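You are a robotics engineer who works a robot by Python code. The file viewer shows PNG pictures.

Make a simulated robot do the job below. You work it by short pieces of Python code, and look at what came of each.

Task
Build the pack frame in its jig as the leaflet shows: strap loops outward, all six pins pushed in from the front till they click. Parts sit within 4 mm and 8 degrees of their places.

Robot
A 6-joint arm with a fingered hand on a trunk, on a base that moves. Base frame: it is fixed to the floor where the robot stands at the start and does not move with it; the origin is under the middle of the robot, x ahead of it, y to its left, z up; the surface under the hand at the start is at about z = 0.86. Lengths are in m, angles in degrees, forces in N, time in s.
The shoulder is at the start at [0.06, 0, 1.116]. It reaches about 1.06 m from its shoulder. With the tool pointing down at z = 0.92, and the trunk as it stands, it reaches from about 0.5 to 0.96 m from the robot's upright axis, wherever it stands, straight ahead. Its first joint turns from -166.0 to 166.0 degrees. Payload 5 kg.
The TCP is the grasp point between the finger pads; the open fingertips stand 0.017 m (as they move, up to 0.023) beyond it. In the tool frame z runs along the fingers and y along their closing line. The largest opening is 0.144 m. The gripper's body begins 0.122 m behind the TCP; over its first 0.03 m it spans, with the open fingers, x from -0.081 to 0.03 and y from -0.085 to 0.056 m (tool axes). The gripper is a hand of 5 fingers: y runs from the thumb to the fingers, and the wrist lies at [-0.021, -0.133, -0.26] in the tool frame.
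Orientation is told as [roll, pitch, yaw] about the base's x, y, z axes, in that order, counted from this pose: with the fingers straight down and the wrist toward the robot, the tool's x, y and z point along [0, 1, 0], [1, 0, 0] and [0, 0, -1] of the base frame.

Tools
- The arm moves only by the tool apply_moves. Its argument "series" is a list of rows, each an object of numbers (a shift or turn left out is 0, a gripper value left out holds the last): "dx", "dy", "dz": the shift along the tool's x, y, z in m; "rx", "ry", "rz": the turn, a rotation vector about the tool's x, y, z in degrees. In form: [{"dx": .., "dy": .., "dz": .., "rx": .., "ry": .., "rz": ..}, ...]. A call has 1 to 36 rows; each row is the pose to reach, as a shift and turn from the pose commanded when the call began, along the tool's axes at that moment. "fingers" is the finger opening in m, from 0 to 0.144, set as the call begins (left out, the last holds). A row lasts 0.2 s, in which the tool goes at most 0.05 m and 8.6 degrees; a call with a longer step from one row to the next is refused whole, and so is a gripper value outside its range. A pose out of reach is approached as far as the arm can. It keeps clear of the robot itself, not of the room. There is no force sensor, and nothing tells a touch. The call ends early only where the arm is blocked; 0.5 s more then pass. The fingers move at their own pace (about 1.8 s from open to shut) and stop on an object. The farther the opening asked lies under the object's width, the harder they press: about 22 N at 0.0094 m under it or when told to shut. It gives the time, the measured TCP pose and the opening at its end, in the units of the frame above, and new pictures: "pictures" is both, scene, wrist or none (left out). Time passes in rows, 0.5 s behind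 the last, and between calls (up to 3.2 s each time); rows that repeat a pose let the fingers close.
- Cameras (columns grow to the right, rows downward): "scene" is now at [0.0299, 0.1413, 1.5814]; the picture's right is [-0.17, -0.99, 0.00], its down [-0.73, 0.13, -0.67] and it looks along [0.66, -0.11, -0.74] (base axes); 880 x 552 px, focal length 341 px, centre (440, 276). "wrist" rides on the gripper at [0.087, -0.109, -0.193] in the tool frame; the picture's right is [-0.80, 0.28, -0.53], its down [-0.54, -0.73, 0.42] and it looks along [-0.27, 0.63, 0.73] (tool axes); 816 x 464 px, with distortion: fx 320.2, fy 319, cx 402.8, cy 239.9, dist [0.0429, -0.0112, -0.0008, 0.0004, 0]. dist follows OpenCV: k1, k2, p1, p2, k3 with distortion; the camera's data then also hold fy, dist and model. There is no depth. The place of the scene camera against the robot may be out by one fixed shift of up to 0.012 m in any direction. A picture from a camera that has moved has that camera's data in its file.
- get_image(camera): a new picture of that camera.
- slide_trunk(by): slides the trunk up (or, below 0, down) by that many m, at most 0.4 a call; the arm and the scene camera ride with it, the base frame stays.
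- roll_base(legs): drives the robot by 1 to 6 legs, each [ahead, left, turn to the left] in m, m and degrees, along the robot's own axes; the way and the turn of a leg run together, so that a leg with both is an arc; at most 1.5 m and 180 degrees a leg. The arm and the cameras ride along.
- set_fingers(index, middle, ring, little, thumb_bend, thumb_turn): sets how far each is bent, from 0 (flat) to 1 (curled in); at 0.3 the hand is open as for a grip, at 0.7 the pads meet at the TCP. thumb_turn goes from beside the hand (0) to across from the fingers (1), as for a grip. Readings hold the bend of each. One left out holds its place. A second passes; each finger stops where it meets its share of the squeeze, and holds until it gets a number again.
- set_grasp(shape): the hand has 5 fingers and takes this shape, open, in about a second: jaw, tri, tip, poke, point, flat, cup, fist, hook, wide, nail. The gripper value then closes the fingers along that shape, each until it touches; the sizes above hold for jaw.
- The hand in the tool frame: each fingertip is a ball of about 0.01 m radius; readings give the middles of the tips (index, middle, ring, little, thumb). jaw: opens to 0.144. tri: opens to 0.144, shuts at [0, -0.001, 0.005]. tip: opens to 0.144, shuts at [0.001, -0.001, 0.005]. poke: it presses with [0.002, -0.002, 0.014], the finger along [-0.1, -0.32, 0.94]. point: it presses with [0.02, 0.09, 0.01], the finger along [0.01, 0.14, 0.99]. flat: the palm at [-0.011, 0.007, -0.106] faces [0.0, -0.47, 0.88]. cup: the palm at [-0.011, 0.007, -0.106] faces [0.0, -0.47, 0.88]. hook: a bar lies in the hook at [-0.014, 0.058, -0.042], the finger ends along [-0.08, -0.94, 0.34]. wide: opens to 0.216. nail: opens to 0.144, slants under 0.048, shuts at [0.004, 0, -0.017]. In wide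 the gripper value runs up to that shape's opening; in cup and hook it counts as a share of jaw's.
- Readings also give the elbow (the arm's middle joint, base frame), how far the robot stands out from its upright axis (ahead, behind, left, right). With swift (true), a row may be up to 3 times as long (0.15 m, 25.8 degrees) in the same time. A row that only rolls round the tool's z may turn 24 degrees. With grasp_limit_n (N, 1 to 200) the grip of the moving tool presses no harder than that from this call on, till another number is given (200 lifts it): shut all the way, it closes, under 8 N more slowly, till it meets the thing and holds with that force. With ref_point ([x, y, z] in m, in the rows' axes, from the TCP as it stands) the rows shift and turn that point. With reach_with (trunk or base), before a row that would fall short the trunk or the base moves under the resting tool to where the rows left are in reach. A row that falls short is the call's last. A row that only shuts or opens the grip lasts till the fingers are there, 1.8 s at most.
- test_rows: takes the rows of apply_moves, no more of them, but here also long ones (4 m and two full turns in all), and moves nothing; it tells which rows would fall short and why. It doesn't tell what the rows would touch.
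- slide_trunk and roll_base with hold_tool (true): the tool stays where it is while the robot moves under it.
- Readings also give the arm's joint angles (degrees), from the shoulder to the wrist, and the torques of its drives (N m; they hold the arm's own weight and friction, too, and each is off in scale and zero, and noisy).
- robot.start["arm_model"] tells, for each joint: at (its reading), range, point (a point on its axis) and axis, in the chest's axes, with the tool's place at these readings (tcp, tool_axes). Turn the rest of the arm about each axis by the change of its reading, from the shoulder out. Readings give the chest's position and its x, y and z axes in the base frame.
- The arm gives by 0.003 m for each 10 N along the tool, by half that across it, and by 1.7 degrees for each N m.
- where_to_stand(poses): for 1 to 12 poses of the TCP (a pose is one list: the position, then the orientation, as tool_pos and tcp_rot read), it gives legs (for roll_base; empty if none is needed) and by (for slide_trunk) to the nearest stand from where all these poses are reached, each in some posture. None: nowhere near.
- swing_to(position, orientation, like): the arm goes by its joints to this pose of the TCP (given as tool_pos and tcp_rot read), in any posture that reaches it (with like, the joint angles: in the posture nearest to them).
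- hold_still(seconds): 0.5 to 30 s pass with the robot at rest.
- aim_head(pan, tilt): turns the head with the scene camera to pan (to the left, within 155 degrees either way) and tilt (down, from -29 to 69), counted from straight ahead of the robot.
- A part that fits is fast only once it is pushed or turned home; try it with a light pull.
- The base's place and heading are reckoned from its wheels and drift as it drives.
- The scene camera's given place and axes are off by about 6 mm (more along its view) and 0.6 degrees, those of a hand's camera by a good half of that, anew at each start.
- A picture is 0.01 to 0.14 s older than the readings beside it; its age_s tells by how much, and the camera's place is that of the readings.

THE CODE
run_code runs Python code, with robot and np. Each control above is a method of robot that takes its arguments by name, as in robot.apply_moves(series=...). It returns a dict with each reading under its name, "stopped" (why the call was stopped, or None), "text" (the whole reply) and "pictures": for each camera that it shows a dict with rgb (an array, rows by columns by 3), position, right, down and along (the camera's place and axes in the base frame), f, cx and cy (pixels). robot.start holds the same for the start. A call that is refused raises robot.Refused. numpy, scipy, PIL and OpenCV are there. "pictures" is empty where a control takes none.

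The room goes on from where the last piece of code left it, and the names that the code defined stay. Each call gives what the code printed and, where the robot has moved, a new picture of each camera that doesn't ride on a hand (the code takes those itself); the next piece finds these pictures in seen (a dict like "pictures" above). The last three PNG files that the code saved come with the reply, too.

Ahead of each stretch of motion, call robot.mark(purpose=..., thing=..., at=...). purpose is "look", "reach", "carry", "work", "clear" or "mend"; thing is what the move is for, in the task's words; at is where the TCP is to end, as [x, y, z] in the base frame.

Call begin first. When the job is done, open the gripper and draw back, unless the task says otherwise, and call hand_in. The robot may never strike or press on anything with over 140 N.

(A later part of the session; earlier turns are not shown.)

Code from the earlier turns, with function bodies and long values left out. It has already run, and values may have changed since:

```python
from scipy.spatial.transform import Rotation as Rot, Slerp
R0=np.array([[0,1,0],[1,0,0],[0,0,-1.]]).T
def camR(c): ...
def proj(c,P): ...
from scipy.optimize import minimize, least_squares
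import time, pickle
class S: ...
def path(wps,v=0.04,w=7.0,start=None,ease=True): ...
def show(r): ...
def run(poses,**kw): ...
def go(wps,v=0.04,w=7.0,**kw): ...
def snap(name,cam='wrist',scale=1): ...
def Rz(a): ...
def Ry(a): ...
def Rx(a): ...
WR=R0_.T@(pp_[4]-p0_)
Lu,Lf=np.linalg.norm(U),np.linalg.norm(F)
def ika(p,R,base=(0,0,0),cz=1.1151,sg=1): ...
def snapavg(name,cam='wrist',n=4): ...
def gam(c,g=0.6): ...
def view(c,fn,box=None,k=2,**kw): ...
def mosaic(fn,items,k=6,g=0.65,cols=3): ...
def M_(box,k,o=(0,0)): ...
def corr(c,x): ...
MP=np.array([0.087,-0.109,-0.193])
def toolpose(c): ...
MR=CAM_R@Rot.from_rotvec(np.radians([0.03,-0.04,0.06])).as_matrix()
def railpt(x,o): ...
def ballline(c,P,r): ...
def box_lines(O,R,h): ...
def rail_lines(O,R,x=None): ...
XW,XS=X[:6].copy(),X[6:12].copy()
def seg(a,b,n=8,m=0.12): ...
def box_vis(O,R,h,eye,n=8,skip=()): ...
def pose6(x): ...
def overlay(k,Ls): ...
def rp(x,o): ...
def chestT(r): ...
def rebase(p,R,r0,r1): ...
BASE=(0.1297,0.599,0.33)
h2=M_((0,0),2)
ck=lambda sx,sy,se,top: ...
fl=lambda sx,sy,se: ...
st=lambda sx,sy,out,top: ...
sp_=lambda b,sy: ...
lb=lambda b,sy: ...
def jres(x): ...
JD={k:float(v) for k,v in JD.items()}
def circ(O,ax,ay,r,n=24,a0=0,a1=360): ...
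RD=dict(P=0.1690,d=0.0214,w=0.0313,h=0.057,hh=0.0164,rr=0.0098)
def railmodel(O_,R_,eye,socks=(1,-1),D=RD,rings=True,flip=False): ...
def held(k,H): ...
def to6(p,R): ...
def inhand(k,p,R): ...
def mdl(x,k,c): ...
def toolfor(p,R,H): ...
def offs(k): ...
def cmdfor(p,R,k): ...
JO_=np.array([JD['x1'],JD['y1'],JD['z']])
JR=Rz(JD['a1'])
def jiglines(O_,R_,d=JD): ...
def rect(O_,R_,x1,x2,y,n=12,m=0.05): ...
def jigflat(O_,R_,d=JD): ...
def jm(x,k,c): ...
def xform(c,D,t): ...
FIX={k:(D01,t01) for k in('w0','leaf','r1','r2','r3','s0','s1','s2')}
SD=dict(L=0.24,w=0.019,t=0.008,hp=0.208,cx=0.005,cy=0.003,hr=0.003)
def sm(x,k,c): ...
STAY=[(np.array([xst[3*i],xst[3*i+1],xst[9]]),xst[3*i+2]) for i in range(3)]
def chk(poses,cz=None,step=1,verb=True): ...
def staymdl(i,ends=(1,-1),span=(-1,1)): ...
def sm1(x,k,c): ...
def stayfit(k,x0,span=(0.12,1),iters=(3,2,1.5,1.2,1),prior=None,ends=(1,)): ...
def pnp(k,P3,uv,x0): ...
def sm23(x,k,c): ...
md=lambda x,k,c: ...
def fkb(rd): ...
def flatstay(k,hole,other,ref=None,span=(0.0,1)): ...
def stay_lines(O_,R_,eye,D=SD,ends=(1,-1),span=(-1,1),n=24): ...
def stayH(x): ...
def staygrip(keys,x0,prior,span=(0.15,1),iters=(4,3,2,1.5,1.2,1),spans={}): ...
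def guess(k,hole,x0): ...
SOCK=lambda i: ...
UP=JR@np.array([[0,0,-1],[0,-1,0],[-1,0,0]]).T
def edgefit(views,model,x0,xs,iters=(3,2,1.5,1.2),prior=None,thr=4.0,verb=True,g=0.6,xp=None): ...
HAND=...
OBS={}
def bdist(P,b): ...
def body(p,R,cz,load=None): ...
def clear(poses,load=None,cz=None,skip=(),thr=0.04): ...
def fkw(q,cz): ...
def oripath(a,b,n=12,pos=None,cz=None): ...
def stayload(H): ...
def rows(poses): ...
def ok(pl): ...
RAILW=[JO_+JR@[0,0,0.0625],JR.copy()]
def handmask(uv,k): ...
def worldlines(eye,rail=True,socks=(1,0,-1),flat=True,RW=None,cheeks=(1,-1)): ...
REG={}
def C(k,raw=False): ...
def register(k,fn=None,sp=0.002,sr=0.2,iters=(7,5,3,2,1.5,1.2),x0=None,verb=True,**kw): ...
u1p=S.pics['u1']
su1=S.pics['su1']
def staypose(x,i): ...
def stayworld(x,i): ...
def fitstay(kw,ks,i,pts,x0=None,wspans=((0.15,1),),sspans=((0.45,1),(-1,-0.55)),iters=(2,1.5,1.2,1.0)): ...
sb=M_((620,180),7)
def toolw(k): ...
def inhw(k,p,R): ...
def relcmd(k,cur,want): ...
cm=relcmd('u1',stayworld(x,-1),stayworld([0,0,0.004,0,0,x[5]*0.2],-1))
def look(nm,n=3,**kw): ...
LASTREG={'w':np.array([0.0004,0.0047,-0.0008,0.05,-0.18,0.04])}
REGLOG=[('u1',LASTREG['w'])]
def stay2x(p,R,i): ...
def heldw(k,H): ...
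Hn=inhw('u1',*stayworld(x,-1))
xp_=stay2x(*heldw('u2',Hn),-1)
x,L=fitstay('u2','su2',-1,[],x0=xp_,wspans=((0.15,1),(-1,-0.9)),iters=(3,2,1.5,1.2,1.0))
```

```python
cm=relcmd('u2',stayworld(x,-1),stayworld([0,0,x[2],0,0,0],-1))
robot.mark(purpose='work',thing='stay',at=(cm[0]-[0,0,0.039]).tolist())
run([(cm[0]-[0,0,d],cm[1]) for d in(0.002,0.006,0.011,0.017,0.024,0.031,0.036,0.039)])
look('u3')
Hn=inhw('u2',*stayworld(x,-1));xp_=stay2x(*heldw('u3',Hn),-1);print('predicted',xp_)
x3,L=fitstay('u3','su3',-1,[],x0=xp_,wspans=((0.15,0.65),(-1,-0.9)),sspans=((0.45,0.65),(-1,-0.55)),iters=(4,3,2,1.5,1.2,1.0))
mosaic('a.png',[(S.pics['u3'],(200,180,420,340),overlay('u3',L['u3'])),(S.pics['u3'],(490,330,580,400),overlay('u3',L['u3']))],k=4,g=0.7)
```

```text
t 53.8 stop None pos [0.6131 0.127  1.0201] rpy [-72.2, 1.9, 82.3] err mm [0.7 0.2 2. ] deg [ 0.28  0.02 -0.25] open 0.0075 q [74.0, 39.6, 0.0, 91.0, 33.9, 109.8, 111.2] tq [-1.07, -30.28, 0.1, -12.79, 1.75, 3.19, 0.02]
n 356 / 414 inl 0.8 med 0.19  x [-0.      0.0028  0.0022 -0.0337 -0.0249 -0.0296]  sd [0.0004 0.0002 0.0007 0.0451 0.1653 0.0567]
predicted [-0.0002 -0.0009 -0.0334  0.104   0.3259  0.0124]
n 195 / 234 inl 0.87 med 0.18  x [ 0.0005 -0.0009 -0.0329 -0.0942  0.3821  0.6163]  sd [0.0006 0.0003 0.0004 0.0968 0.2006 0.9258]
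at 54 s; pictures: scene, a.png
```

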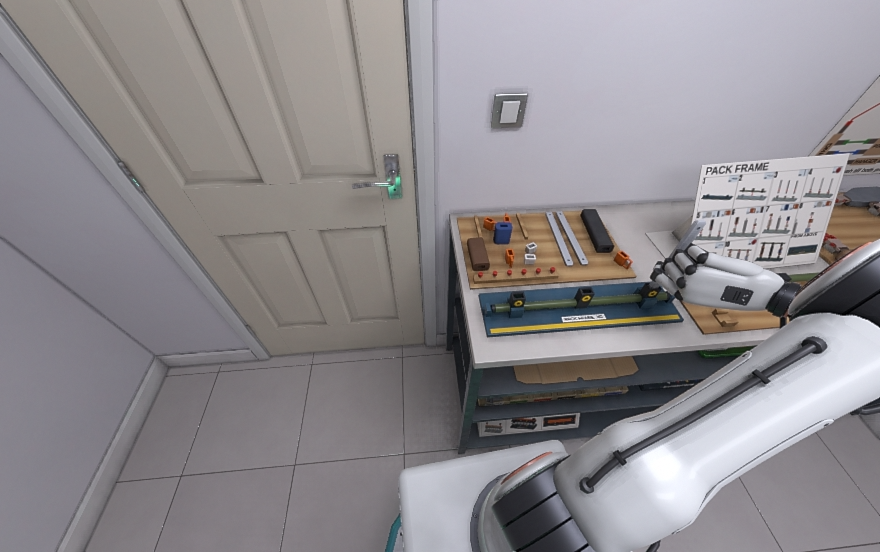

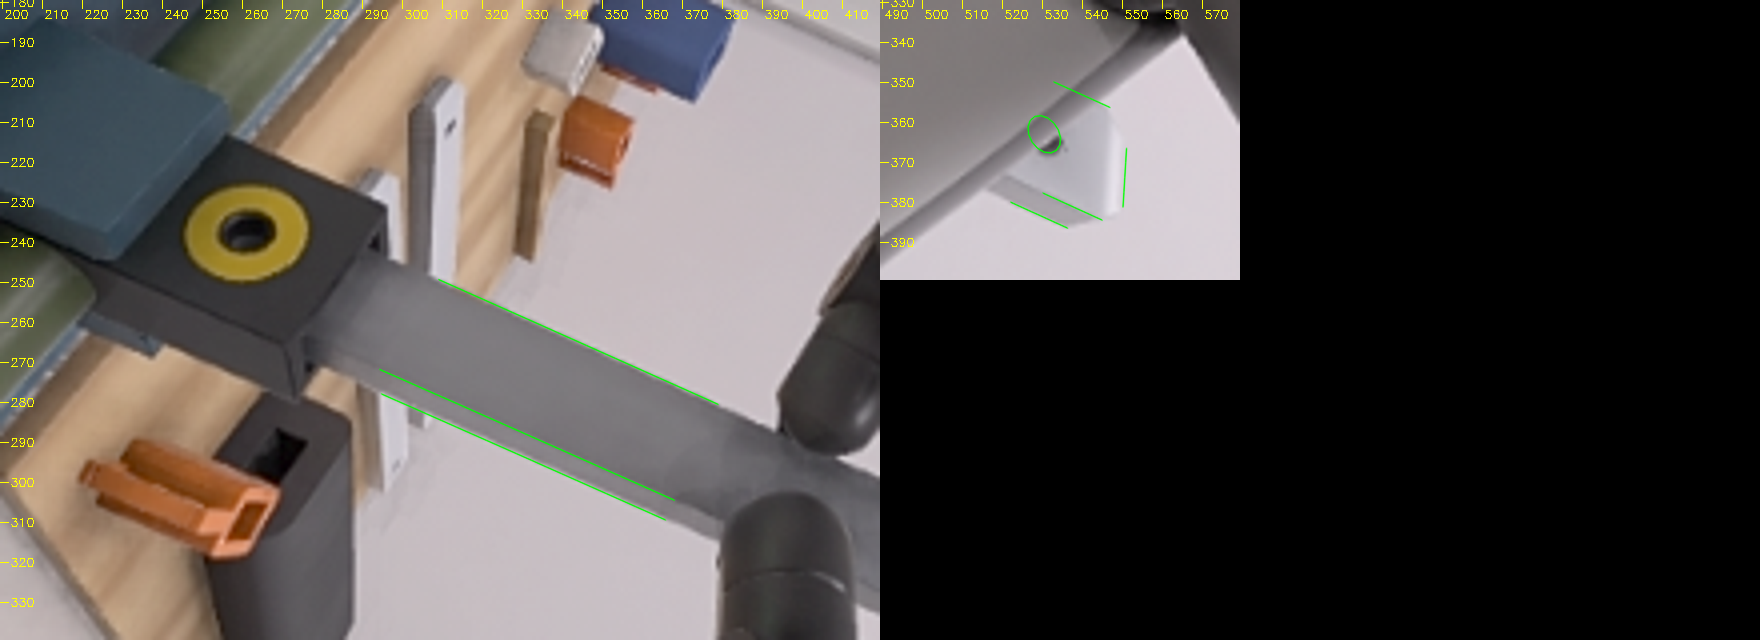

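```python
HP=np.array([a for a,_ in HAND]);HR=np.array([b for _,b in HAND])
def armpts(p,R,cz):
    W=p+R@WR;Sx=np.array([BASE[0]+0.0596,BASE[1],cz]);v=W-Sx;d=np.linalg.norm(v);r=np.hypot(v[0],v[1]);hd=np.array([v[0]/r,v[1]/r,0])
    g=np.arccos(np.clip((d*d-Lu*Lu-Lf*Lf)/(2*Lu*Lf),-1,1));a=np.arctan2(r,v[2])-np.arctan2(Lf*np.sin(g),Lu+Lf*np.cos(g))
    E=Sx+Lu*(np.sin(a)*hd+[0,0,np.cos(a)]);t=np.linspace(0,1,9)[:,None]
    return np.vstack([Sx+t*(E-Sx),E+t*(W-E)]),np.r_[[.06]*9,np.linspace(.06,.05,9)],d
TIPS=lambda o,z:[((0.003,o/2+0.011,z),.012),((0.003,-o/2-0.011,z),.012)]
def gaps(p,R,cz,load,skip=()):
    A_,ra,d=armpts(p,R,cz);P=np.vstack([p+HP@R.T,A_]+([p+load[0]@R.T] if load else []));r=np.r_[HR,ra,load[1] if load else []]
    return np.array([bdist(P,b)-r for k,b in OBS.items() if k not in skip]),d
def bez(ctrl,ts):
    c_=[np.tile(np.array(x,float),(len(ts),1)) for x in ctrl]
    while len(c_)>1: c_=[u+ts[:,None]*(v-u) for u,v in zip(c_,c_[1:])]
    return c_[0]
def transit(a,b,load=None,margin=0.03,n=20,cz=None,init=None,skip=(),wj=1.0):
    cz=cz or S.last['chest position'][2];ld=(np.array([x for x,_ in load]),np.array([x for _,x in load])) if load else None
    og=[a[1]]+[R for _,R in oripath(a,b,n=24,cz=cz)];sl=Slerp(np.linspace(0,1,25),Rot.from_matrix(og));ts=np.linspace(0,1,n+1)
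    ga,gb=gaps(*a,cz,ld,skip)[0],gaps(*b,cz,ld,skip)[0]
    need=[np.minimum(margin,np.minimum(ga+0.3*t*t+0.03*t,gb+0.3*(1-t)**2+0.03*(1-t))-0.001) for t in ts]
    def mk(x):
        P=bez([a[0],x[0:3],x[3:6],x[6:9],b[0]],ts);u=np.clip(bez([[0],[x[9]],[x[10]],[1]],ts)[:,0],0,1);return P,sl(u).as_matrix(),u
    def f(x):
        P,Rs,u=mk(x);o=[np.diff(P,axis=0).ravel()*4,np.diff(P,2,axis=0).ravel()*10,np.diff(u)*1.5*wj]
        pen=[]
        for i in range(1,n):
            g_,d=gaps(P[i],Rs[i],cz,ld,skip);pen+=[*(np.maximum(0,need[i]-g_).max(1)*60),max(0,d-0.745)*60,max(0,0.315-d)*60]
        return np.concatenate(o+[pen])
    best=None
    for up in([0.0,0.12,0.3] if init is None else [None]):
        x0=np.r_[np.concatenate([a[0]+t*(b[0]-a[0])+[0,0,up] for t in(.25,.5,.75)]),1/3,2/3] if init is None else np.r_[np.ravel(init),1/3,2/3]
        r=least_squares(f,x0,x_scale=[.05]*9+[.2]*2,max_nfev=25,bounds=([-2]*9+[0,0],[3]*9+[1,1]))
        if best is None or r.cost<best.cost: best=r
    P,Rs,u=mk(best.x);print('transit cost %.2f worst violation %.1f mm len %.2f zmax %.2f'%(best.cost,best.fun[-(n-1)*(len(ga)+2):].max()/60*1e3,np.linalg.norm(np.diff(P,axis=0),axis=1).sum(),P[:,2].max()))
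    return list(zip(P[1:],Rs[1:]))
def standing(i,half=(0.006,0.011)): OBS['stay%d'%i]=(SOCK(i)+[0,0,0.1025],JR,np.array([half[0],half[1],0.1025]))
standing(-1)
O2,a2_=STAY[1];Rg=Rz(a2_-90)@R0
OFFT=np.array([0.0,0.0005,-0.0015])  # command = wanted + OFFT over the tray
hov=(O2+Rz(a2_)@[-0.004,0.006,0.012]+OFFT,Rg)
back=(S.p+S.R@[0,0,-0.03],S.R)
t0=time.time();tr=transit(back,(hov[0]+[0,0,0.03],hov[1]),load=TIPS(0.03,-0.016));print(time.time()-t0)
pl=path([back]+tr+[hov],w=8);chk(pl);clear(pl,TIPS(0.03,-0.016));print(ok(pl))
```

```text
transit cost 0.15 worst violation 0.1 mm len 0.45 zmax 1.05
12.04041576385498
n 26 min margin 47 max dq 6 d 0.583..0.715 min q6 77 end [ 17.  57.  57. -62.  77.  75.]
near: {'stay-1/hand': '28mm@8', 'stay-1/load': '16mm@0', 'stay-1/cam': '30mm@11', 'switch/cam': '35mm@24', 'table/hand': '40mm@25', 'table/load': '25mm@25'}
True
at 54 s; pictures: scene
```

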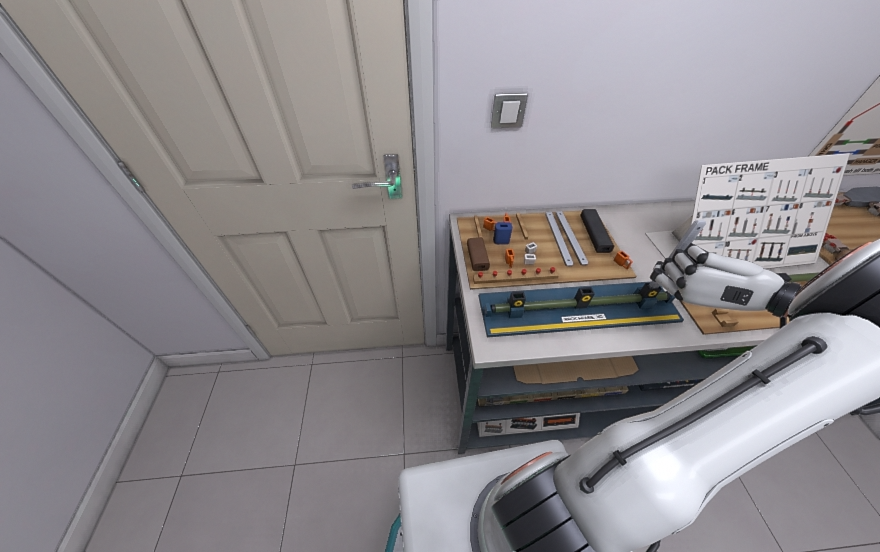

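```python
robot.mark(purpose='clear',thing='stay',at=back[0].tolist())
run([(S.p,S.R)],fingers=0.03)
robot.mark(purpose='reach',thing='stay',at=(O2-[0,0,0.012]).tolist())
pl=path([back]+tr+[hov],w=8);r=run(pl);print(r['fingertips'])
c=snapavg('v1',n=3)
def stayon(k,i,span=(0.2,1),verb=True):
    O_,a=STAY[i];e=Rz(a).T@(C(k)['position']-O_)
    md=lambda x,k_,c_:stay_lines(O_+[x[0],x[1],-0.005],Rz(a+x[2]),e,ends=(1,),span=span)
    x=edgefit([k],md,[0.0005,-0.0015,0],[.001,.001,.3],iters=(3,2,1.5,1.2,1),g=0.8,verb=verb);return O_+[x[0],x[1],0],a+x[2],md(x,0,0)
Oa,aa,La=stayon('v1',1);Ob_,ab,Lb=stayon('v1',2,span=(0.35,1))
print(inhand('v1',Oa,Rz(aa))[0],inhand('v1',Ob_,Rz(ab))[0],toolpose('v1')[0]-S.p)
mosaic('a.png',[(c,(200,150,460,390),overlay('v1',La+Lb))],k=3.2,g=0.6)
```

```text
t 55.5 stop None pos [0.6132 0.1269 1.0197] rpy [-72.1, 2.1, 82.3] err mm [0.8 0.1 1.6] deg [ 0.1   0.14 -0.25] open 0.0309 q [74.0, 39.6, 0.0, 91.1, 34.0, 109.6, 111.3] tq [-1.15, -31.13, 0.27, -13.13, 2.18, 3.7, -0.05]
t 62.0 stop None pos [0.874  0.2543 0.8892] rpy [0.0, 0.0, -96.9] err mm [ 0.6 -2.   0.7] deg [ 0.   -0.   -0.13] open 0.0309 q [17.6, 56.4, 0.0, 57.1, -62.4, 77.0, 75.3] tq [-0.85, -38.16, -0.1, -17.81, -2.54, 0.04, -0.34]
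[[0.0027, 0.0251, -0.0164], [-0.0128, -0.0064, -0.0674], [-0.036, -0.0097, -0.0792], [-0.0523, -0.0119, -0.0865], [0.0029, -0.0256, -0.0177]]
n 91 / 93 inl 0.96 med 0.09  x [ 0.0017 -0.0031 -0.1968]  sd [0.0002 0.0003 0.1969]
n 90 / 93 inl 0.94 med 0.09  x [ 0.0014 -0.0031 -0.1789]  sd [0.0002 0.0004 0.2863]
[0.0052 0.0069 0.0113] [0.0069 0.0458 0.0113] [ 0.0006 -0.0025  0.0008]
at 62 s; pictures: scene, a.png
```

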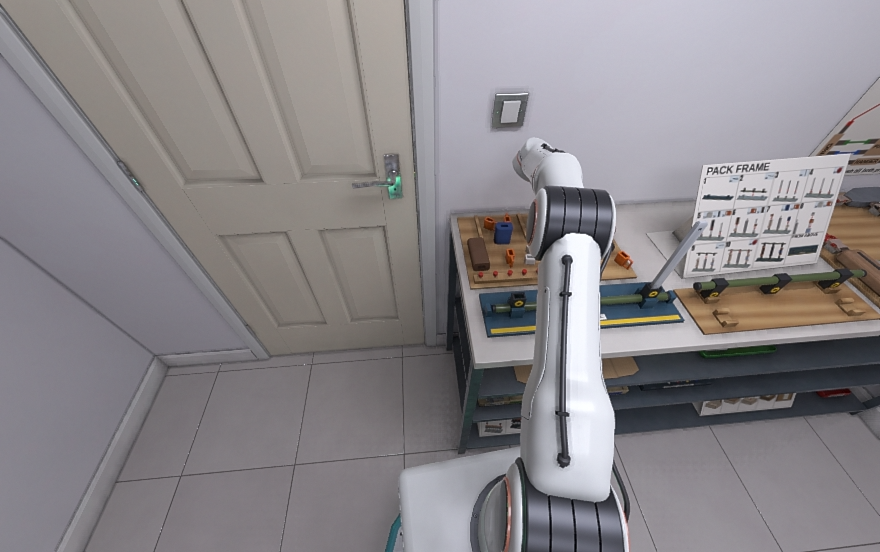

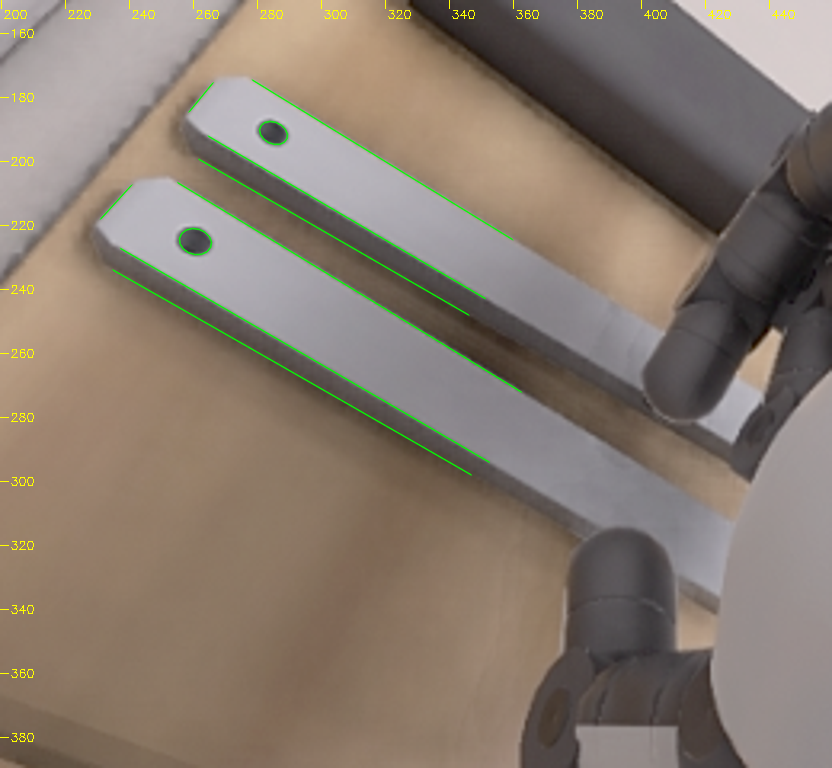

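```python
p0=S.p.copy();g=np.array([p0[0]+0.0005,p0[1]-0.0003,0.863])
r=run([(p0+(g-p0)*[1,1,f],S.R) for f in(0.3,0.65,0.88,1.0)]);print(r['fingertips'][::4])
r=run([(S.p,S.R)],fingers=0.0,grasp_limit_n=7);print(r['fingertips'][::4])
c1_=snapavg('v2',n=1)
robot.mark(purpose='carry',thing='stay',at=(SOCK(0)+[0,0,0.14]).tolist())
p0=S.p.copy()
r=run([(p0+[0,0,d],S.R) for d in(0.003,0.008,0.016,0.025,0.035,0.046,0.056)],fingers=0.0,grasp_limit_n=14);print(r['fingertips'][::4])
c=snapavg('v3',n=2)
mosaic('a.png',[(c1_,(200,170,460,390)),(c,(200,170,460,390))],k=3.2,g=0.6)
```

```text
t 63.2 stop None pos [0.8754 0.2536 0.868 ] rpy [0.1, -0.3, -97.0] err mm [ 1.5 -2.4  5. ] deg [-0.31 -0.06 -0.23] open 0.0311 q [17.5, 58.1, 0.0, 57.3, -62.6, 75.2, 77.5] tq [-2.25, -36.47, -0.68, -15.97, -2.39, 0.06, -0.05]
[[0.0022, 0.0252, -0.017], [0.0029, -0.0256, -0.0177]]
t 65.7 stop None pos [0.8746 0.2546 0.8675] rpy [0.0, -0.2, -97.0] err mm [ 0.7 -1.4  4.5] deg [-0.2   0.02 -0.23] open 0.0177 q [17.5, 58.2, 0.0, 57.3, -62.5, 75.2, 77.5] tq [-1.39, -37.59, 0.25, -15.91, -2.37, -0.16, -0.14]
[[0.0045, 0.0209, -0.0174], [0.0023, -0.015, -0.0182]]
t 67.5 stop None pos [0.8739 0.2539 0.9206] rpy [0.0, 0.0, -97.1] err mm [-0.  -2.1  1.6] deg [ 0.   -0.   -0.33] open 0.0162 q [17.6, 54.4, 0.0, 56.3, -62.6, 79.7, 72.4] tq [-1.17, -39.07, -0.64, -17.24, -2.75, -0.13, -0.18]
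[[0.0038, 0.0205, -0.0166], [0.0024, -0.0141, -0.0182]]
at 68 s; pictures: scene, a.png
```

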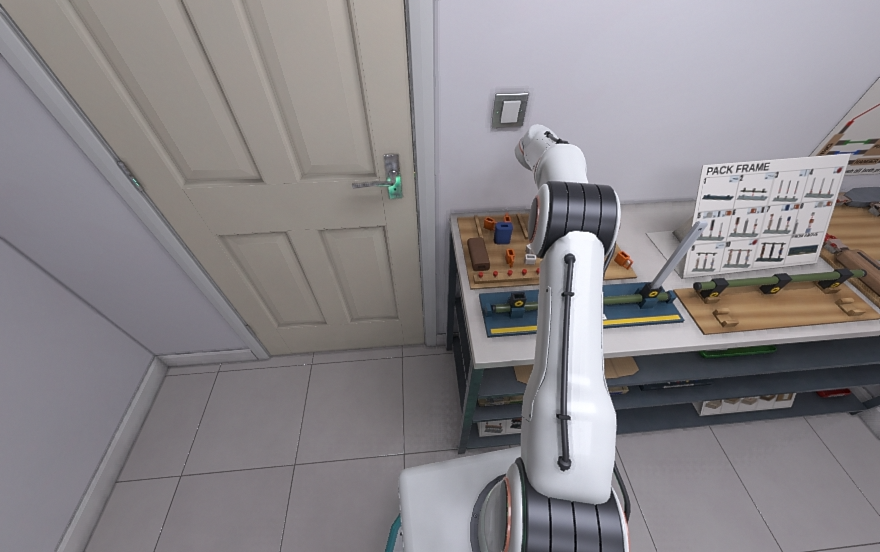

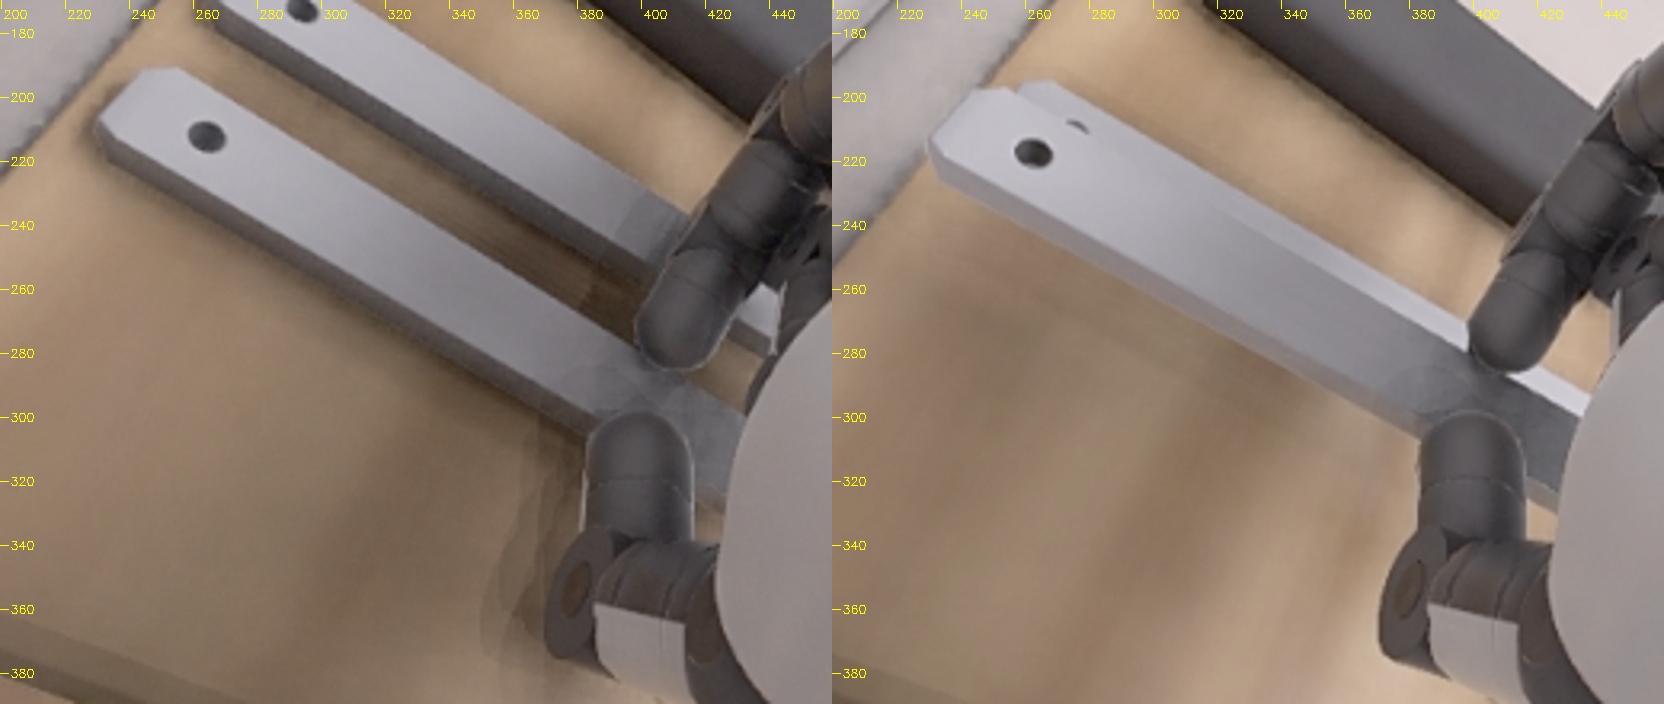

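```python
def carry_stay(k,hole,i,nm):
    ft=np.array(S.last['fingertips']);yc=(ft[0,1]+ft[4,1])/2+0.0003
    xg=guess(k,hole,[0.004,yc,-0.005,0,5,0]);xh,L=staygrip([k],xg,[.004,.0004,.005,5,5,3],iters=(3,2,1.5,1.2,1));H=stayH(xh)
    tgt=toolfor(SOCK(i)+[0,0,0.022+SD['L']/2],UP,H);tgt=(tgt[0]-OFFU,tgt[1]);print('target',ika(*tgt,BASE,S.last['chest position'][2]))
    ld=stayload(H);tr=transit((S.p,S.R),tgt,load=ld,margin=0.035);pl=path(tr,w=7.5);chk(pl);clear(pl,ld)
    return H,pl
OFFU=np.array([0.001,0.003,0.002])
H,pl=carry_stay('v3',M_((200,170),3.2,(832,0))(1034,153),0,'v4')
```

```text
n 72 / 81 inl 0.88 med 0.12  x [ 0.0049  0.0035 -0.0064 -0.8224  4.2441  0.248 ]  sd [0.0005 0.0004 0.0008 1.2438 1.0384 0.6189]
target (array([ 68.247 ,  22.9587,   0.    , 120.3305,  42.7944, 113.5556,  91.171 ]), np.float64(0.45073990060288655), np.float64(50.44440915935351))
transit cost 0.11 worst violation 0.2 mm len 0.34 zmax 1.11
n 25 min margin 20 max dq 7 d 0.451..0.742 min q6 83 end [ 68.  23. 120.  43. 114.  91.]
near: {'switch/cam': '34mm@0', 'stay-1/hand': '35mm@13', 'stay-1/cam': '32mm@16', 'rail/load': '13mm@24'}
at 68 s; pictures: none, as the robot has not moved
```

```python
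r=run(pl);print(r['fingertips'][::4])
LASTREG['w']=np.array([0.0006,0.0036,0,0,0,0]);look('v4')
xp_=stay2x(*heldw('v4',H),0);print('predicted',xp_)
p_,R_=heldw('v4',H)
mosaic('a.png',[(S.pics['v4'],(100,130,580,420),overlay('v4',stay_lines(p_,R_,R_.T@(C('v4')['position']-p_))+worldlines(C('v4')['position']))),],k=2.4,g=0.7)
mosaic('b.png',[(S.pics['sv4'],(560,190,680,320),overlay('sv4',stay_lines(p_,R_,R_.T@(C('sv4')['position']-p_))))],k=5,g=0.8)
```

```text
t 73.5 stop None pos [0.628  0.2896 1.0791] rpy [-85.7, 0.3, 84.5] err mm [ 0.  -0.6  0.6] deg [-0.05  0.06 -0.14] open 0.0162 q [68.4, 22.6, 0.0, 120.6, 42.9, 113.4, 91.2] tq [-1.59, -23.85, -0.21, -10.62, 1.93, 3.85, -0.04]
[[0.0038, 0.0205, -0.0166], [0.0024, -0.0141, -0.0182]]
n 216 / 414 inl 0.86 med 0.18  x [ 0.0011  0.0023  0.0007  0.0921 -0.0453  0.0605]  sd [0.0005 0.0003 0.0006 0.0681 0.1621 0.0761]
predicted [ 0.0001 -0.0014  0.0215 -0.0629  0.0684 -0.2127]
at 74 s; pictures: scene, a.png, b.png
```

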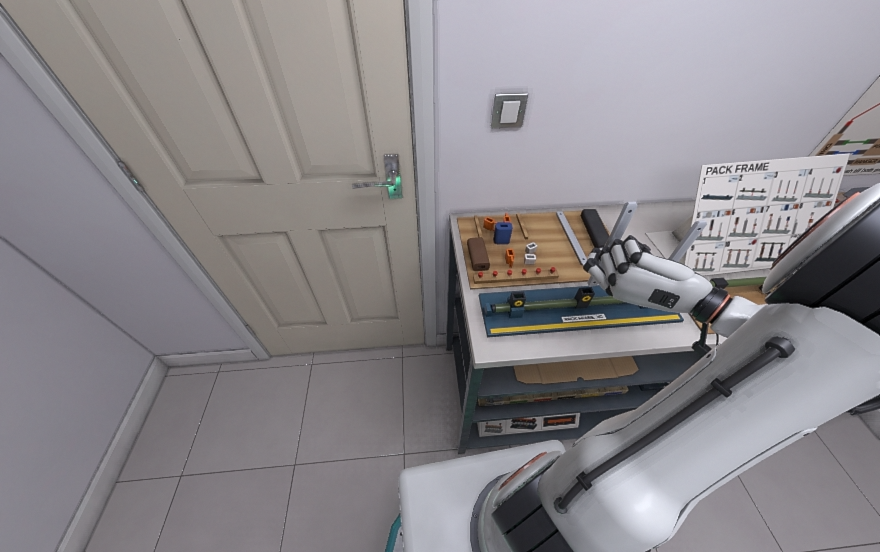

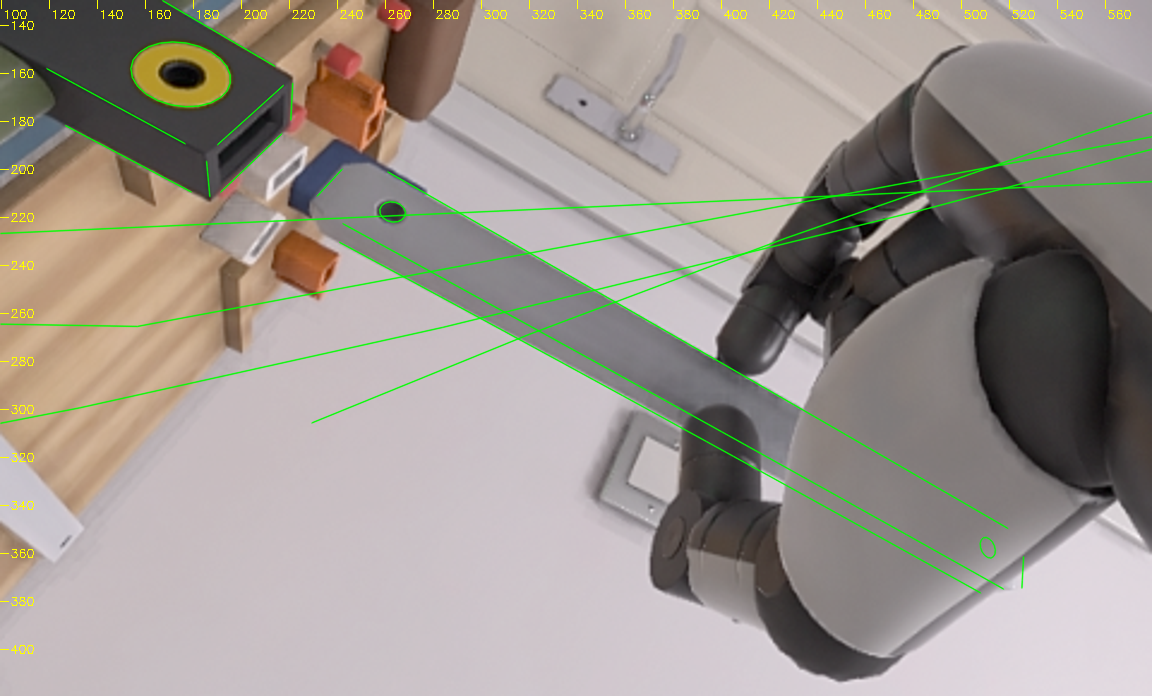

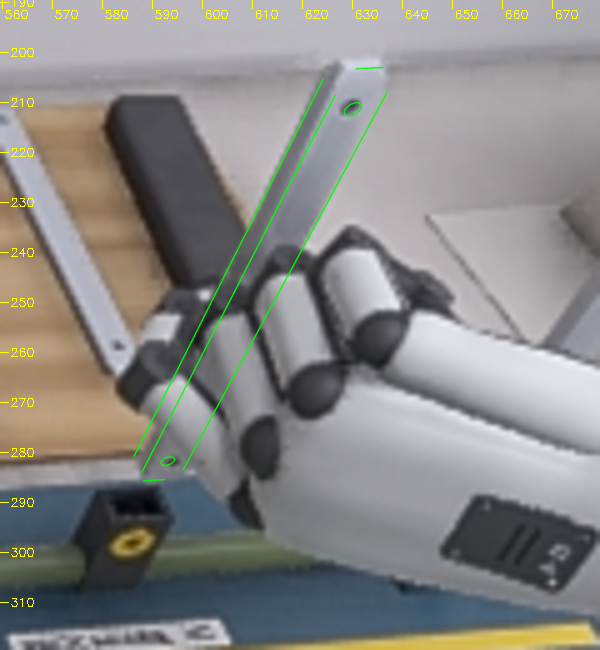

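```python
def proj(c,P):
    P=np.atleast_2d(np.array(P,float));q=(P-c['position'])@camR(c);z=np.maximum(q[:,2],1e-3)
    x=q[:,0]/z;y=q[:,1]/z
    if 'dist' in c:
        k1,k2,p1,p2,k3=c['dist'];r2=np.minimum(x*x+y*y,2.6);g=1+k1*r2+k2*r2*r2
        xc,yc=np.clip(x,-2,2),np.clip(y,-2,2);x,y=x*g+2*p1*xc*yc+p2*(r2+2*xc*xc),y*g+p1*(r2+2*yc*yc)+2*p2*xc*yc
    return np.stack([c['cx']+c['f']*x,c['cy']+c.get('fy',c['f'])*y],1)
x,L=fitstay('v4','sv4',0,[],x0=xp_,wspans=((0.15,1),),sspans=((-1,-0.5),),iters=(2,1.5,1.2,1.0))
def insert_stay(k,x,i,nm):
    cm=relcmd(k,stayworld(x,i),stayworld([0,0,x[2],0,0,0],i));D=x[2]+0.0345
    robot.mark(purpose='work',thing='stay',at=(cm[0]-[0,0,D]).tolist())
    run([(cm[0]-[0,0,d],cm[1]) for d in(0.005,x[2]-0.006,x[2]-0.001,x[2]+0.004,x[2]+0.011,x[2]+0.019,x[2]+0.027,x[2]+0.032,D)])
    look(nm);Hn=inhw(k,*stayworld(x,i));xq=stay2x(*heldw(nm,Hn),i);print('predicted',xq)
    x3,L=fitstay(nm,'s'+nm,i,[],x0=xq,wspans=((0.15,0.65),),sspans=((-1,-0.55),),iters=(3,2,1.5,1.2,1.0))
    mosaic('a.png',[(S.pics[nm],(200,160,420,330),overlay(nm,L[nm]))],k=3.5,g=0.7)
if abs(x[0])<0.003 and abs(x[1])<0.003: insert_stay('v4',x,0,'v5')
```

```text
n 128 / 138 inl 0.9 med 0.21  x [ 0.0006 -0.0015  0.0209 -0.3706  0.153   1.0158]  sd [0.0014 0.0008 0.0004 0.2539 0.3871 1.2686]
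t 75.8 stop None pos [0.6267 0.29   1.0256] rpy [-85.7, -0.2, 83.4] err mm [-0.3 -0.8  2.5] deg [ 0.09  0.19 -0.22] open 0.0161 q [68.5, 29.5, 0.0, 121.2, 44.6, 111.4, 85.4] tq [-1.24, -23.82, -0.69, -10.16, 1.23, 3.64, -0.01]
n 222 / 414 inl 0.89 med 0.16  x [0.0025 0.0022 0.0004 0.051  0.0243 0.0878]  sd [0.0004 0.0003 0.0006 0.0574 0.1595 0.0846]
predicted [ 0.0004  0.001  -0.0335  0.1424  0.0238  0.1002]
n 109 / 117 inl 0.84 med 0.2  x [ 0.0017  0.0014 -0.0323  0.6236 -0.7869 -0.1042]  sd [0.002  0.001  0.0012 0.3603 0.647  1.5856]
at 76 s; pictures: scene, a.png
```

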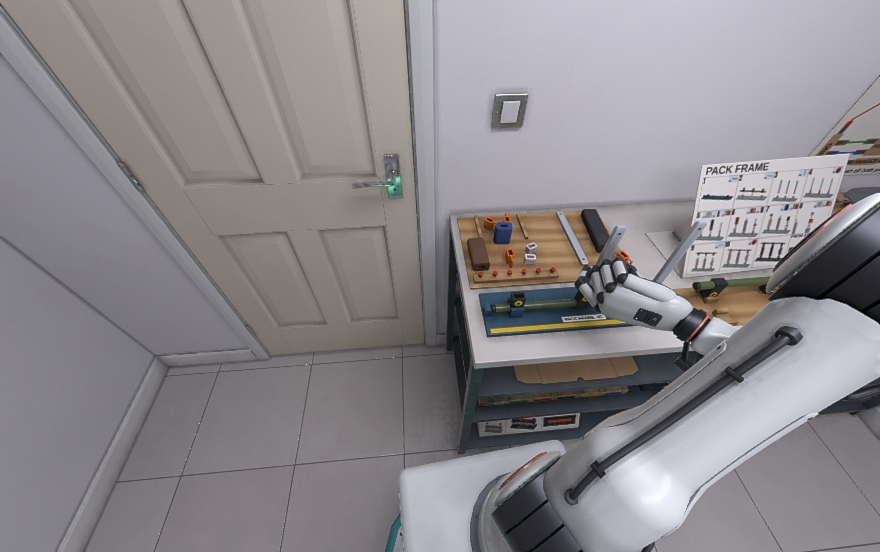

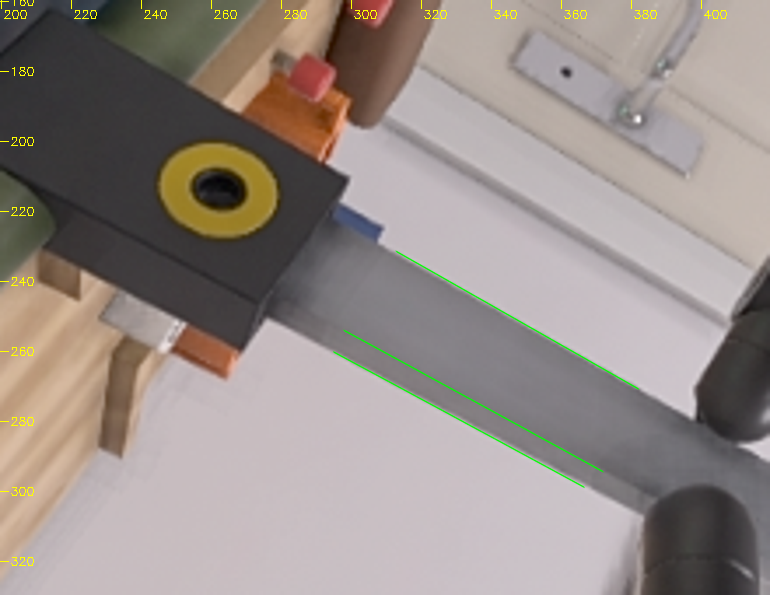

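```python
standing(0)
back=(S.p+S.R@[0,0,-0.035],S.R)
robot.mark(purpose='clear',thing='stay',at=(back[0]+[0,0,0.06]).tolist())
run([(S.p,S.R)],fingers=0.03);go([back],v=0.02)
z0=S.last['chest position'][2];r=robot.slide_trunk(by=0.06);S.last=r;S.p=S.p+[0,0,r['chest position'][2]-z0];show(r);print(r['chest position'],r['trunk travel left (down, up)'])
O3,a3_=STAY[2];Rg=Rz(a3_-90)@R0
hov=(O3+Rz(a3_)@[-0.004,0.0,0.012]+OFFT,Rg)
tr=transit((S.p,S.R),(hov[0]+[0,0,0.03],hov[1]),load=TIPS(0.03,-0.016),margin=0.035)
pl=path(tr+[hov],w=8);chk(pl);clear(pl,TIPS(0.03,-0.016))
```

```text
t 77.3 stop None pos [0.6265 0.2899 1.0255] rpy [-85.7, -0.2, 83.4] err mm [-0.5 -0.9  2.4] deg [ 0.09  0.19 -0.22] open 0.0309 q [68.5, 29.5, 0.0, 121.2, 44.6, 111.4, 85.5] tq [-1.3, -23.47, -0.61, -9.59, 1.29, 3.85, -0.07]
t 78.3 stop None pos [0.5925 0.2922 1.0283] rpy [-85.7, -0.2, 83.4] err mm [ 0.2 -2.5  2.7] deg [ 0.09  0.19 -0.22] open 0.0309 q [72.7, 27.8, 0.0, 123.8, 39.6, 113.9, 82.8] tq [-1.7, -22.4, 0.33, -8.35, 1.23, 3.87, 0.06]
t 79.6 stop None pos [0.5927 0.2926 1.0867] rpy [-85.7, -0.2, 83.4] err mm [ 0.4 -2.1  3.1] deg [ 0.09  0.19 -0.22] open 0.0309 q [72.7, 27.8, 0.0, 123.9, 39.5, 113.9, 82.7] tq [-1.39, -23.04, -0.6, -8.75, 1.43, 3.79, -0.02]
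[0.1304, 0.5976, 1.1747] [-0.585, 0.005]
transit cost 0.15 worst violation 0.3 mm len 0.41 zmax 1.12
n 25 min margin 28 max dq 7 d 0.447..0.717 min q6 69 end [ 21.  63.  54. -61.  69.  76.]
near: {'stay0/load': '31mm@0', 'stay-1/hand': '35mm@13', 'stay0/hand': '40mm@16', 'table/hand': '40mm@24', 'table/load': '25mm@24'}
at 80 s; pictures: scene
```

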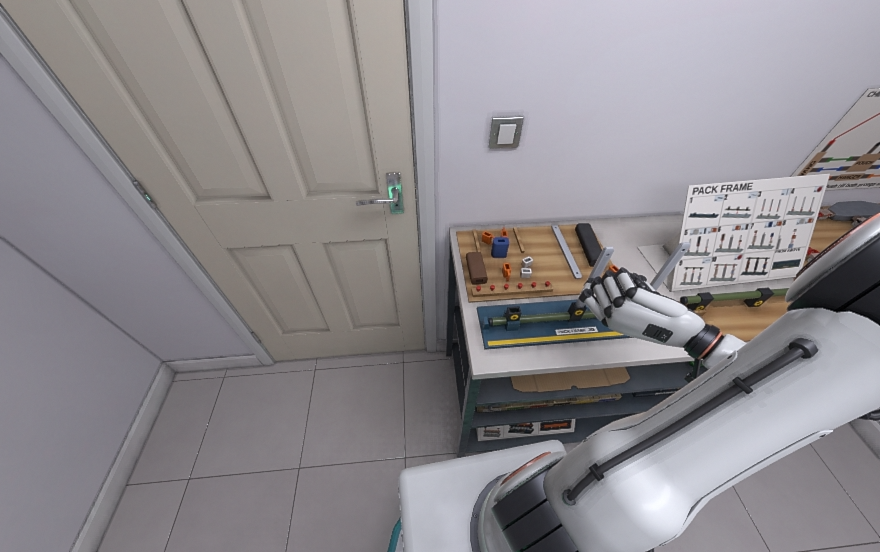

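```python
def handover(ks,kw):
    p,R=toolpose(kw);c=C(ks);A_,ra,_=armpts(p,R,S.pics[ks]['rd']['chest position'][2])
    return dict(lines=[ballline(c,p+R@a,r_) for a,r_ in zip(HP,HR)]+[ballline(c,A_[i],ra[i]) for i in(-1,-4)])
snap('sx','scene');snap('x')
S.pics['s2']['rd']=S.pics['r1']['rd'];fx=FIX.pop('s2');o2=handover('s2','r1');FIX['s2']=fx
mosaic('a.png',[(S.pics['sx'],(560,230,780,420),handover('sx','x')),(S.pics['s2'],(510,150,700,320),o2)],k=3.5,g=0.7)
```

```text
at 80 s; pictures: a.png
```

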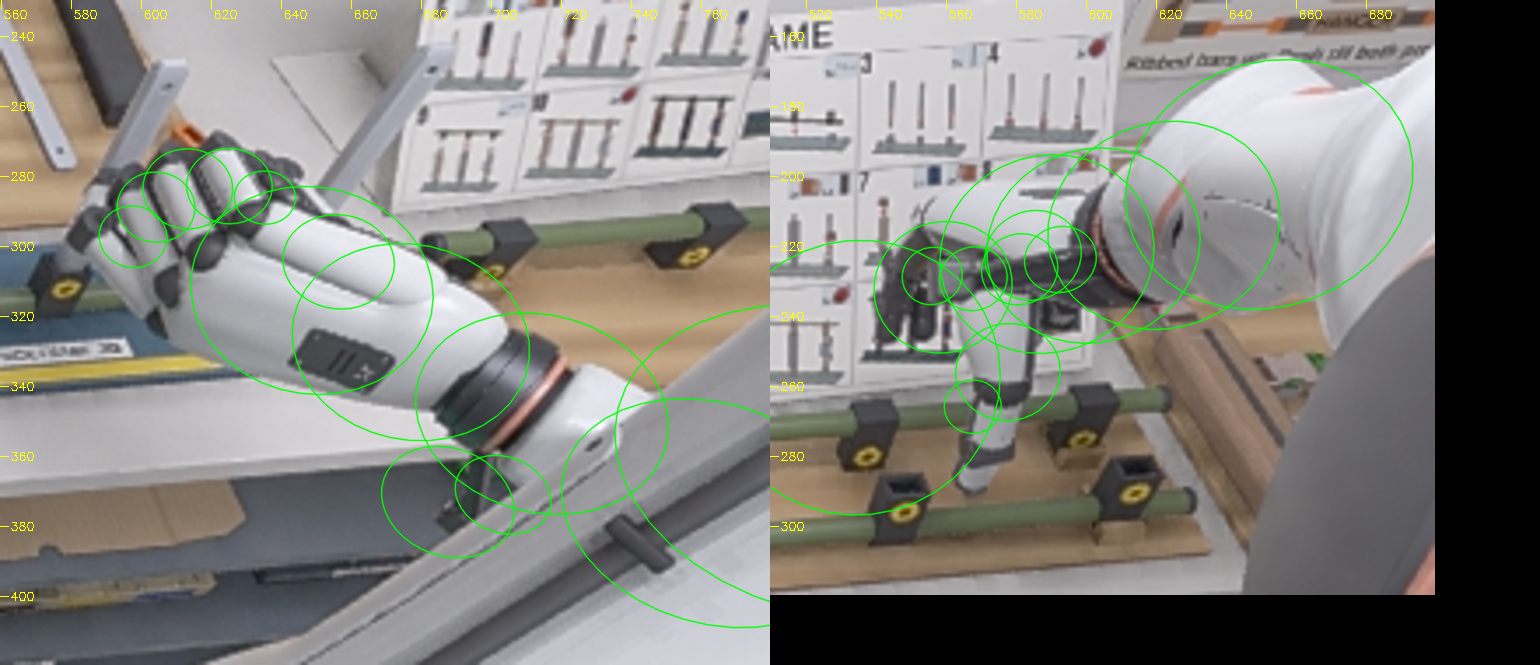

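```python
HAND+=[((0.012,0.038,-0.105),.022),((-0.022,0.038,-0.108),.022),((-0.058,0.028,-0.112),.023),((0.008,0.058,-0.055),.016),((0.004,0.045,-0.03),.013),((0.008,-0.06,-0.13),.027),((-0.056,-0.02,-0.145),.027)]
HP=np.array([a for a,_ in HAND]);HR=np.array([b for _,b in HAND])
tr=transit((S.p,S.R),(hov[0]+[0,0,0.03],hov[1]),load=TIPS(0.03,-0.016),margin=0.035)
pl=path(tr+[hov],w=8);chk(pl);clear(pl,TIPS(0.03,-0.016))
robot.mark(purpose='reach',thing='stay',at=(O3-[0,0,0.012]).tolist())
r=run(pl);c=snapavg('x1',n=3)
Oa,aa,La=stayon('x1',2);h=inhand('x1',Oa,Rz(aa))[0];print(h,toolpose('x1')[0]-S.p)
mosaic('a.png',[(c,(200,150,460,390),overlay('x1',La))],k=2.5,g=0.6)
```

```text
transit cost 0.16 worst violation 0.2 mm len 0.45 zmax 1.15
n 25 min margin 13 max dq 9 d 0.450..0.745 min q6 69 end [ 21.  63.  54. -61.  69.  76.]
near: {'stay0/load': '29mm@0', 'stay-1/hand': '34mm@13', 'table/hand': '38mm@24', 'table/load': '25mm@24'}
t 85.8 stop None pos [0.8699 0.2067 0.8927] rpy [0.0, -0.1, -94.6] err mm [-0.  -4.6  4.2] deg [-0.1   0.01 -0.15] open 0.0309 q [21.4, 62.5, 0.0, 54.4, -61.5, 69.4, 75.7] tq [-1.27, -39.67, -0.29, -16.69, -2.47, -0.17, -0.12]
n 50 / 93 inl 0.82 med 0.22  x [ 0.0016 -0.0007 -0.2474]  sd [0.0003 0.0004 0.2954]
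[ 0.0048 -0.0041  0.0135] [ 0.0005 -0.0052  0.003 ]
at 86 s; pictures: scene, a.png
```

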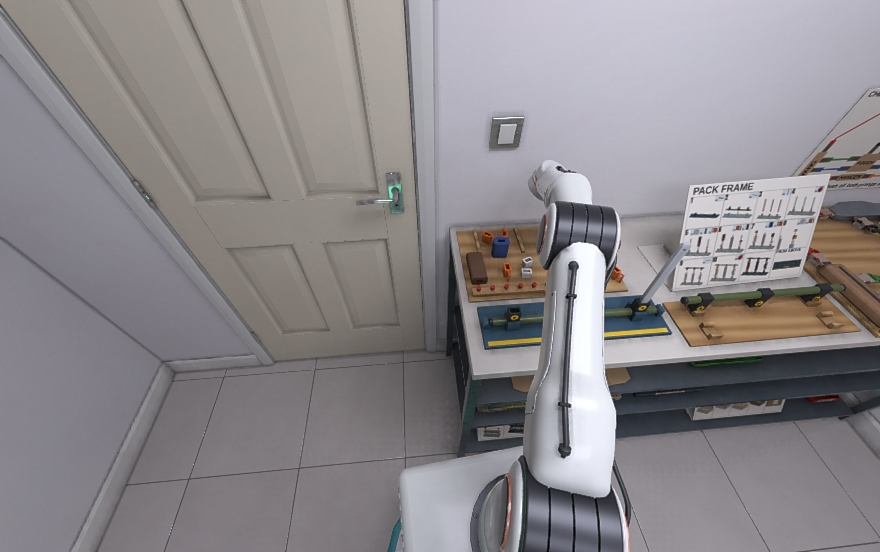

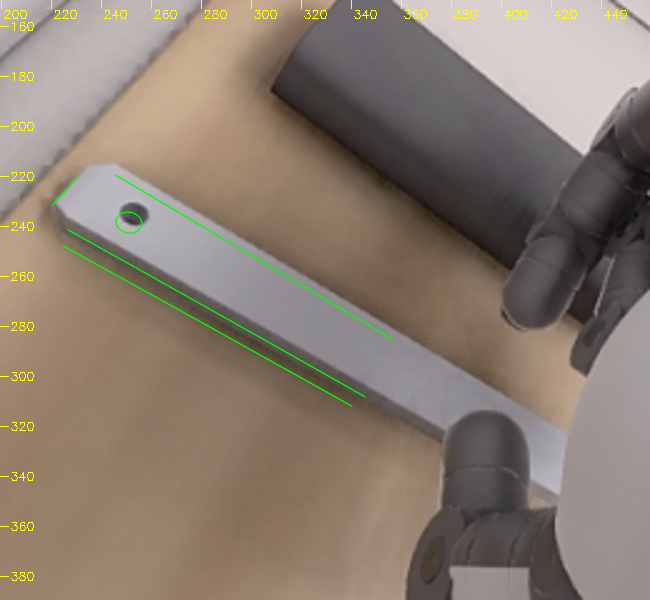

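```python
mm=M_((200,150),2.5);Oa,aa,La=flatstay('x1',mm(134,213),mm(400,377),span=(0.2,1));h=inhand('x1',Oa,Rz(aa))[0];print(h,aa)
assert abs(h[1])<0.004 and abs(aa-a3_)<1
p0=S.p.copy();g=p0+S.R@[h[0]-0.005,h[1],0];g[2]=0.8605
r=run([(p0+(g-p0)*[1,1,f],S.R) for f in(0.3,0.65,0.88,1.0)])
r=run([(S.p,S.R)],fingers=0.0,grasp_limit_n=7);print(r['fingertips'][::4])
robot.mark(purpose='carry',thing='stay',at=(SOCK(1)+[0,0,0.14]).tolist())
p0=S.p.copy()
r=run([(p0+[0,0,d],S.R) for d in(0.003,0.008,0.016,0.025,0.035,0.046,0.056)],fingers=0.0,grasp_limit_n=14);print(r['fingertips'][::4])
c=snapavg('x2',n=2)
mosaic('a.png',[(c,(200,170,460,390))],k=3,g=0.6)
```

```text
n 93 / 93 inl 0.94 med 0.07  x [-0.0007 -0.003   1.8053]  sd [0.0002 0.0002 0.1762]
[ 0.0049 -0.0009  0.0135] -4.531979570680321
t 87.1 stop None pos [0.8702 0.2097 0.8635] rpy [-0.1, -0.1, -94.6] err mm [ 0.3 -2.6  3. ] deg [-0.09  0.11 -0.15] open 0.0303 q [21.2, 64.8, 0.0, 54.5, -61.8, 67.5, 78.3] tq [-0.45, -40.56, -0.18, -16.72, -2.4, -0.04, -0.16]
t 88.6 stop None pos [0.8701 0.2095 0.8636] rpy [-0.1, 0.0, -94.6] err mm [ 0.2 -2.8  3.1] deg [ 0.01  0.1  -0.15] open 0.0155 q [21.3, 64.7, 0.0, 54.5, -61.8, 67.4, 78.3] tq [-0.82, -39.4, -0.06, -16.51, -2.42, -0.06, -0.16]
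[[0.0044, 0.0149, -0.0158], [0.0036, -0.0201, -0.018]]
t 90.4 stop None pos [0.8687 0.2097 0.9199] rpy [0.0, 0.0, -94.6] err mm [-1.2 -2.6  3.4] deg [ 0.    0.   -0.15] open 0.0125 q [21.3, 59.7, 0.0, 55.5, -61.3, 71.1, 73.9] tq [-1.81, -39.38, 0.03, -16.71, -2.57, -0.05, -0.25]
[[0.0056, 0.016, -0.0153], [0.0038, -0.0189, -0.018]]
at 90 s; pictures: scene, a.png
```

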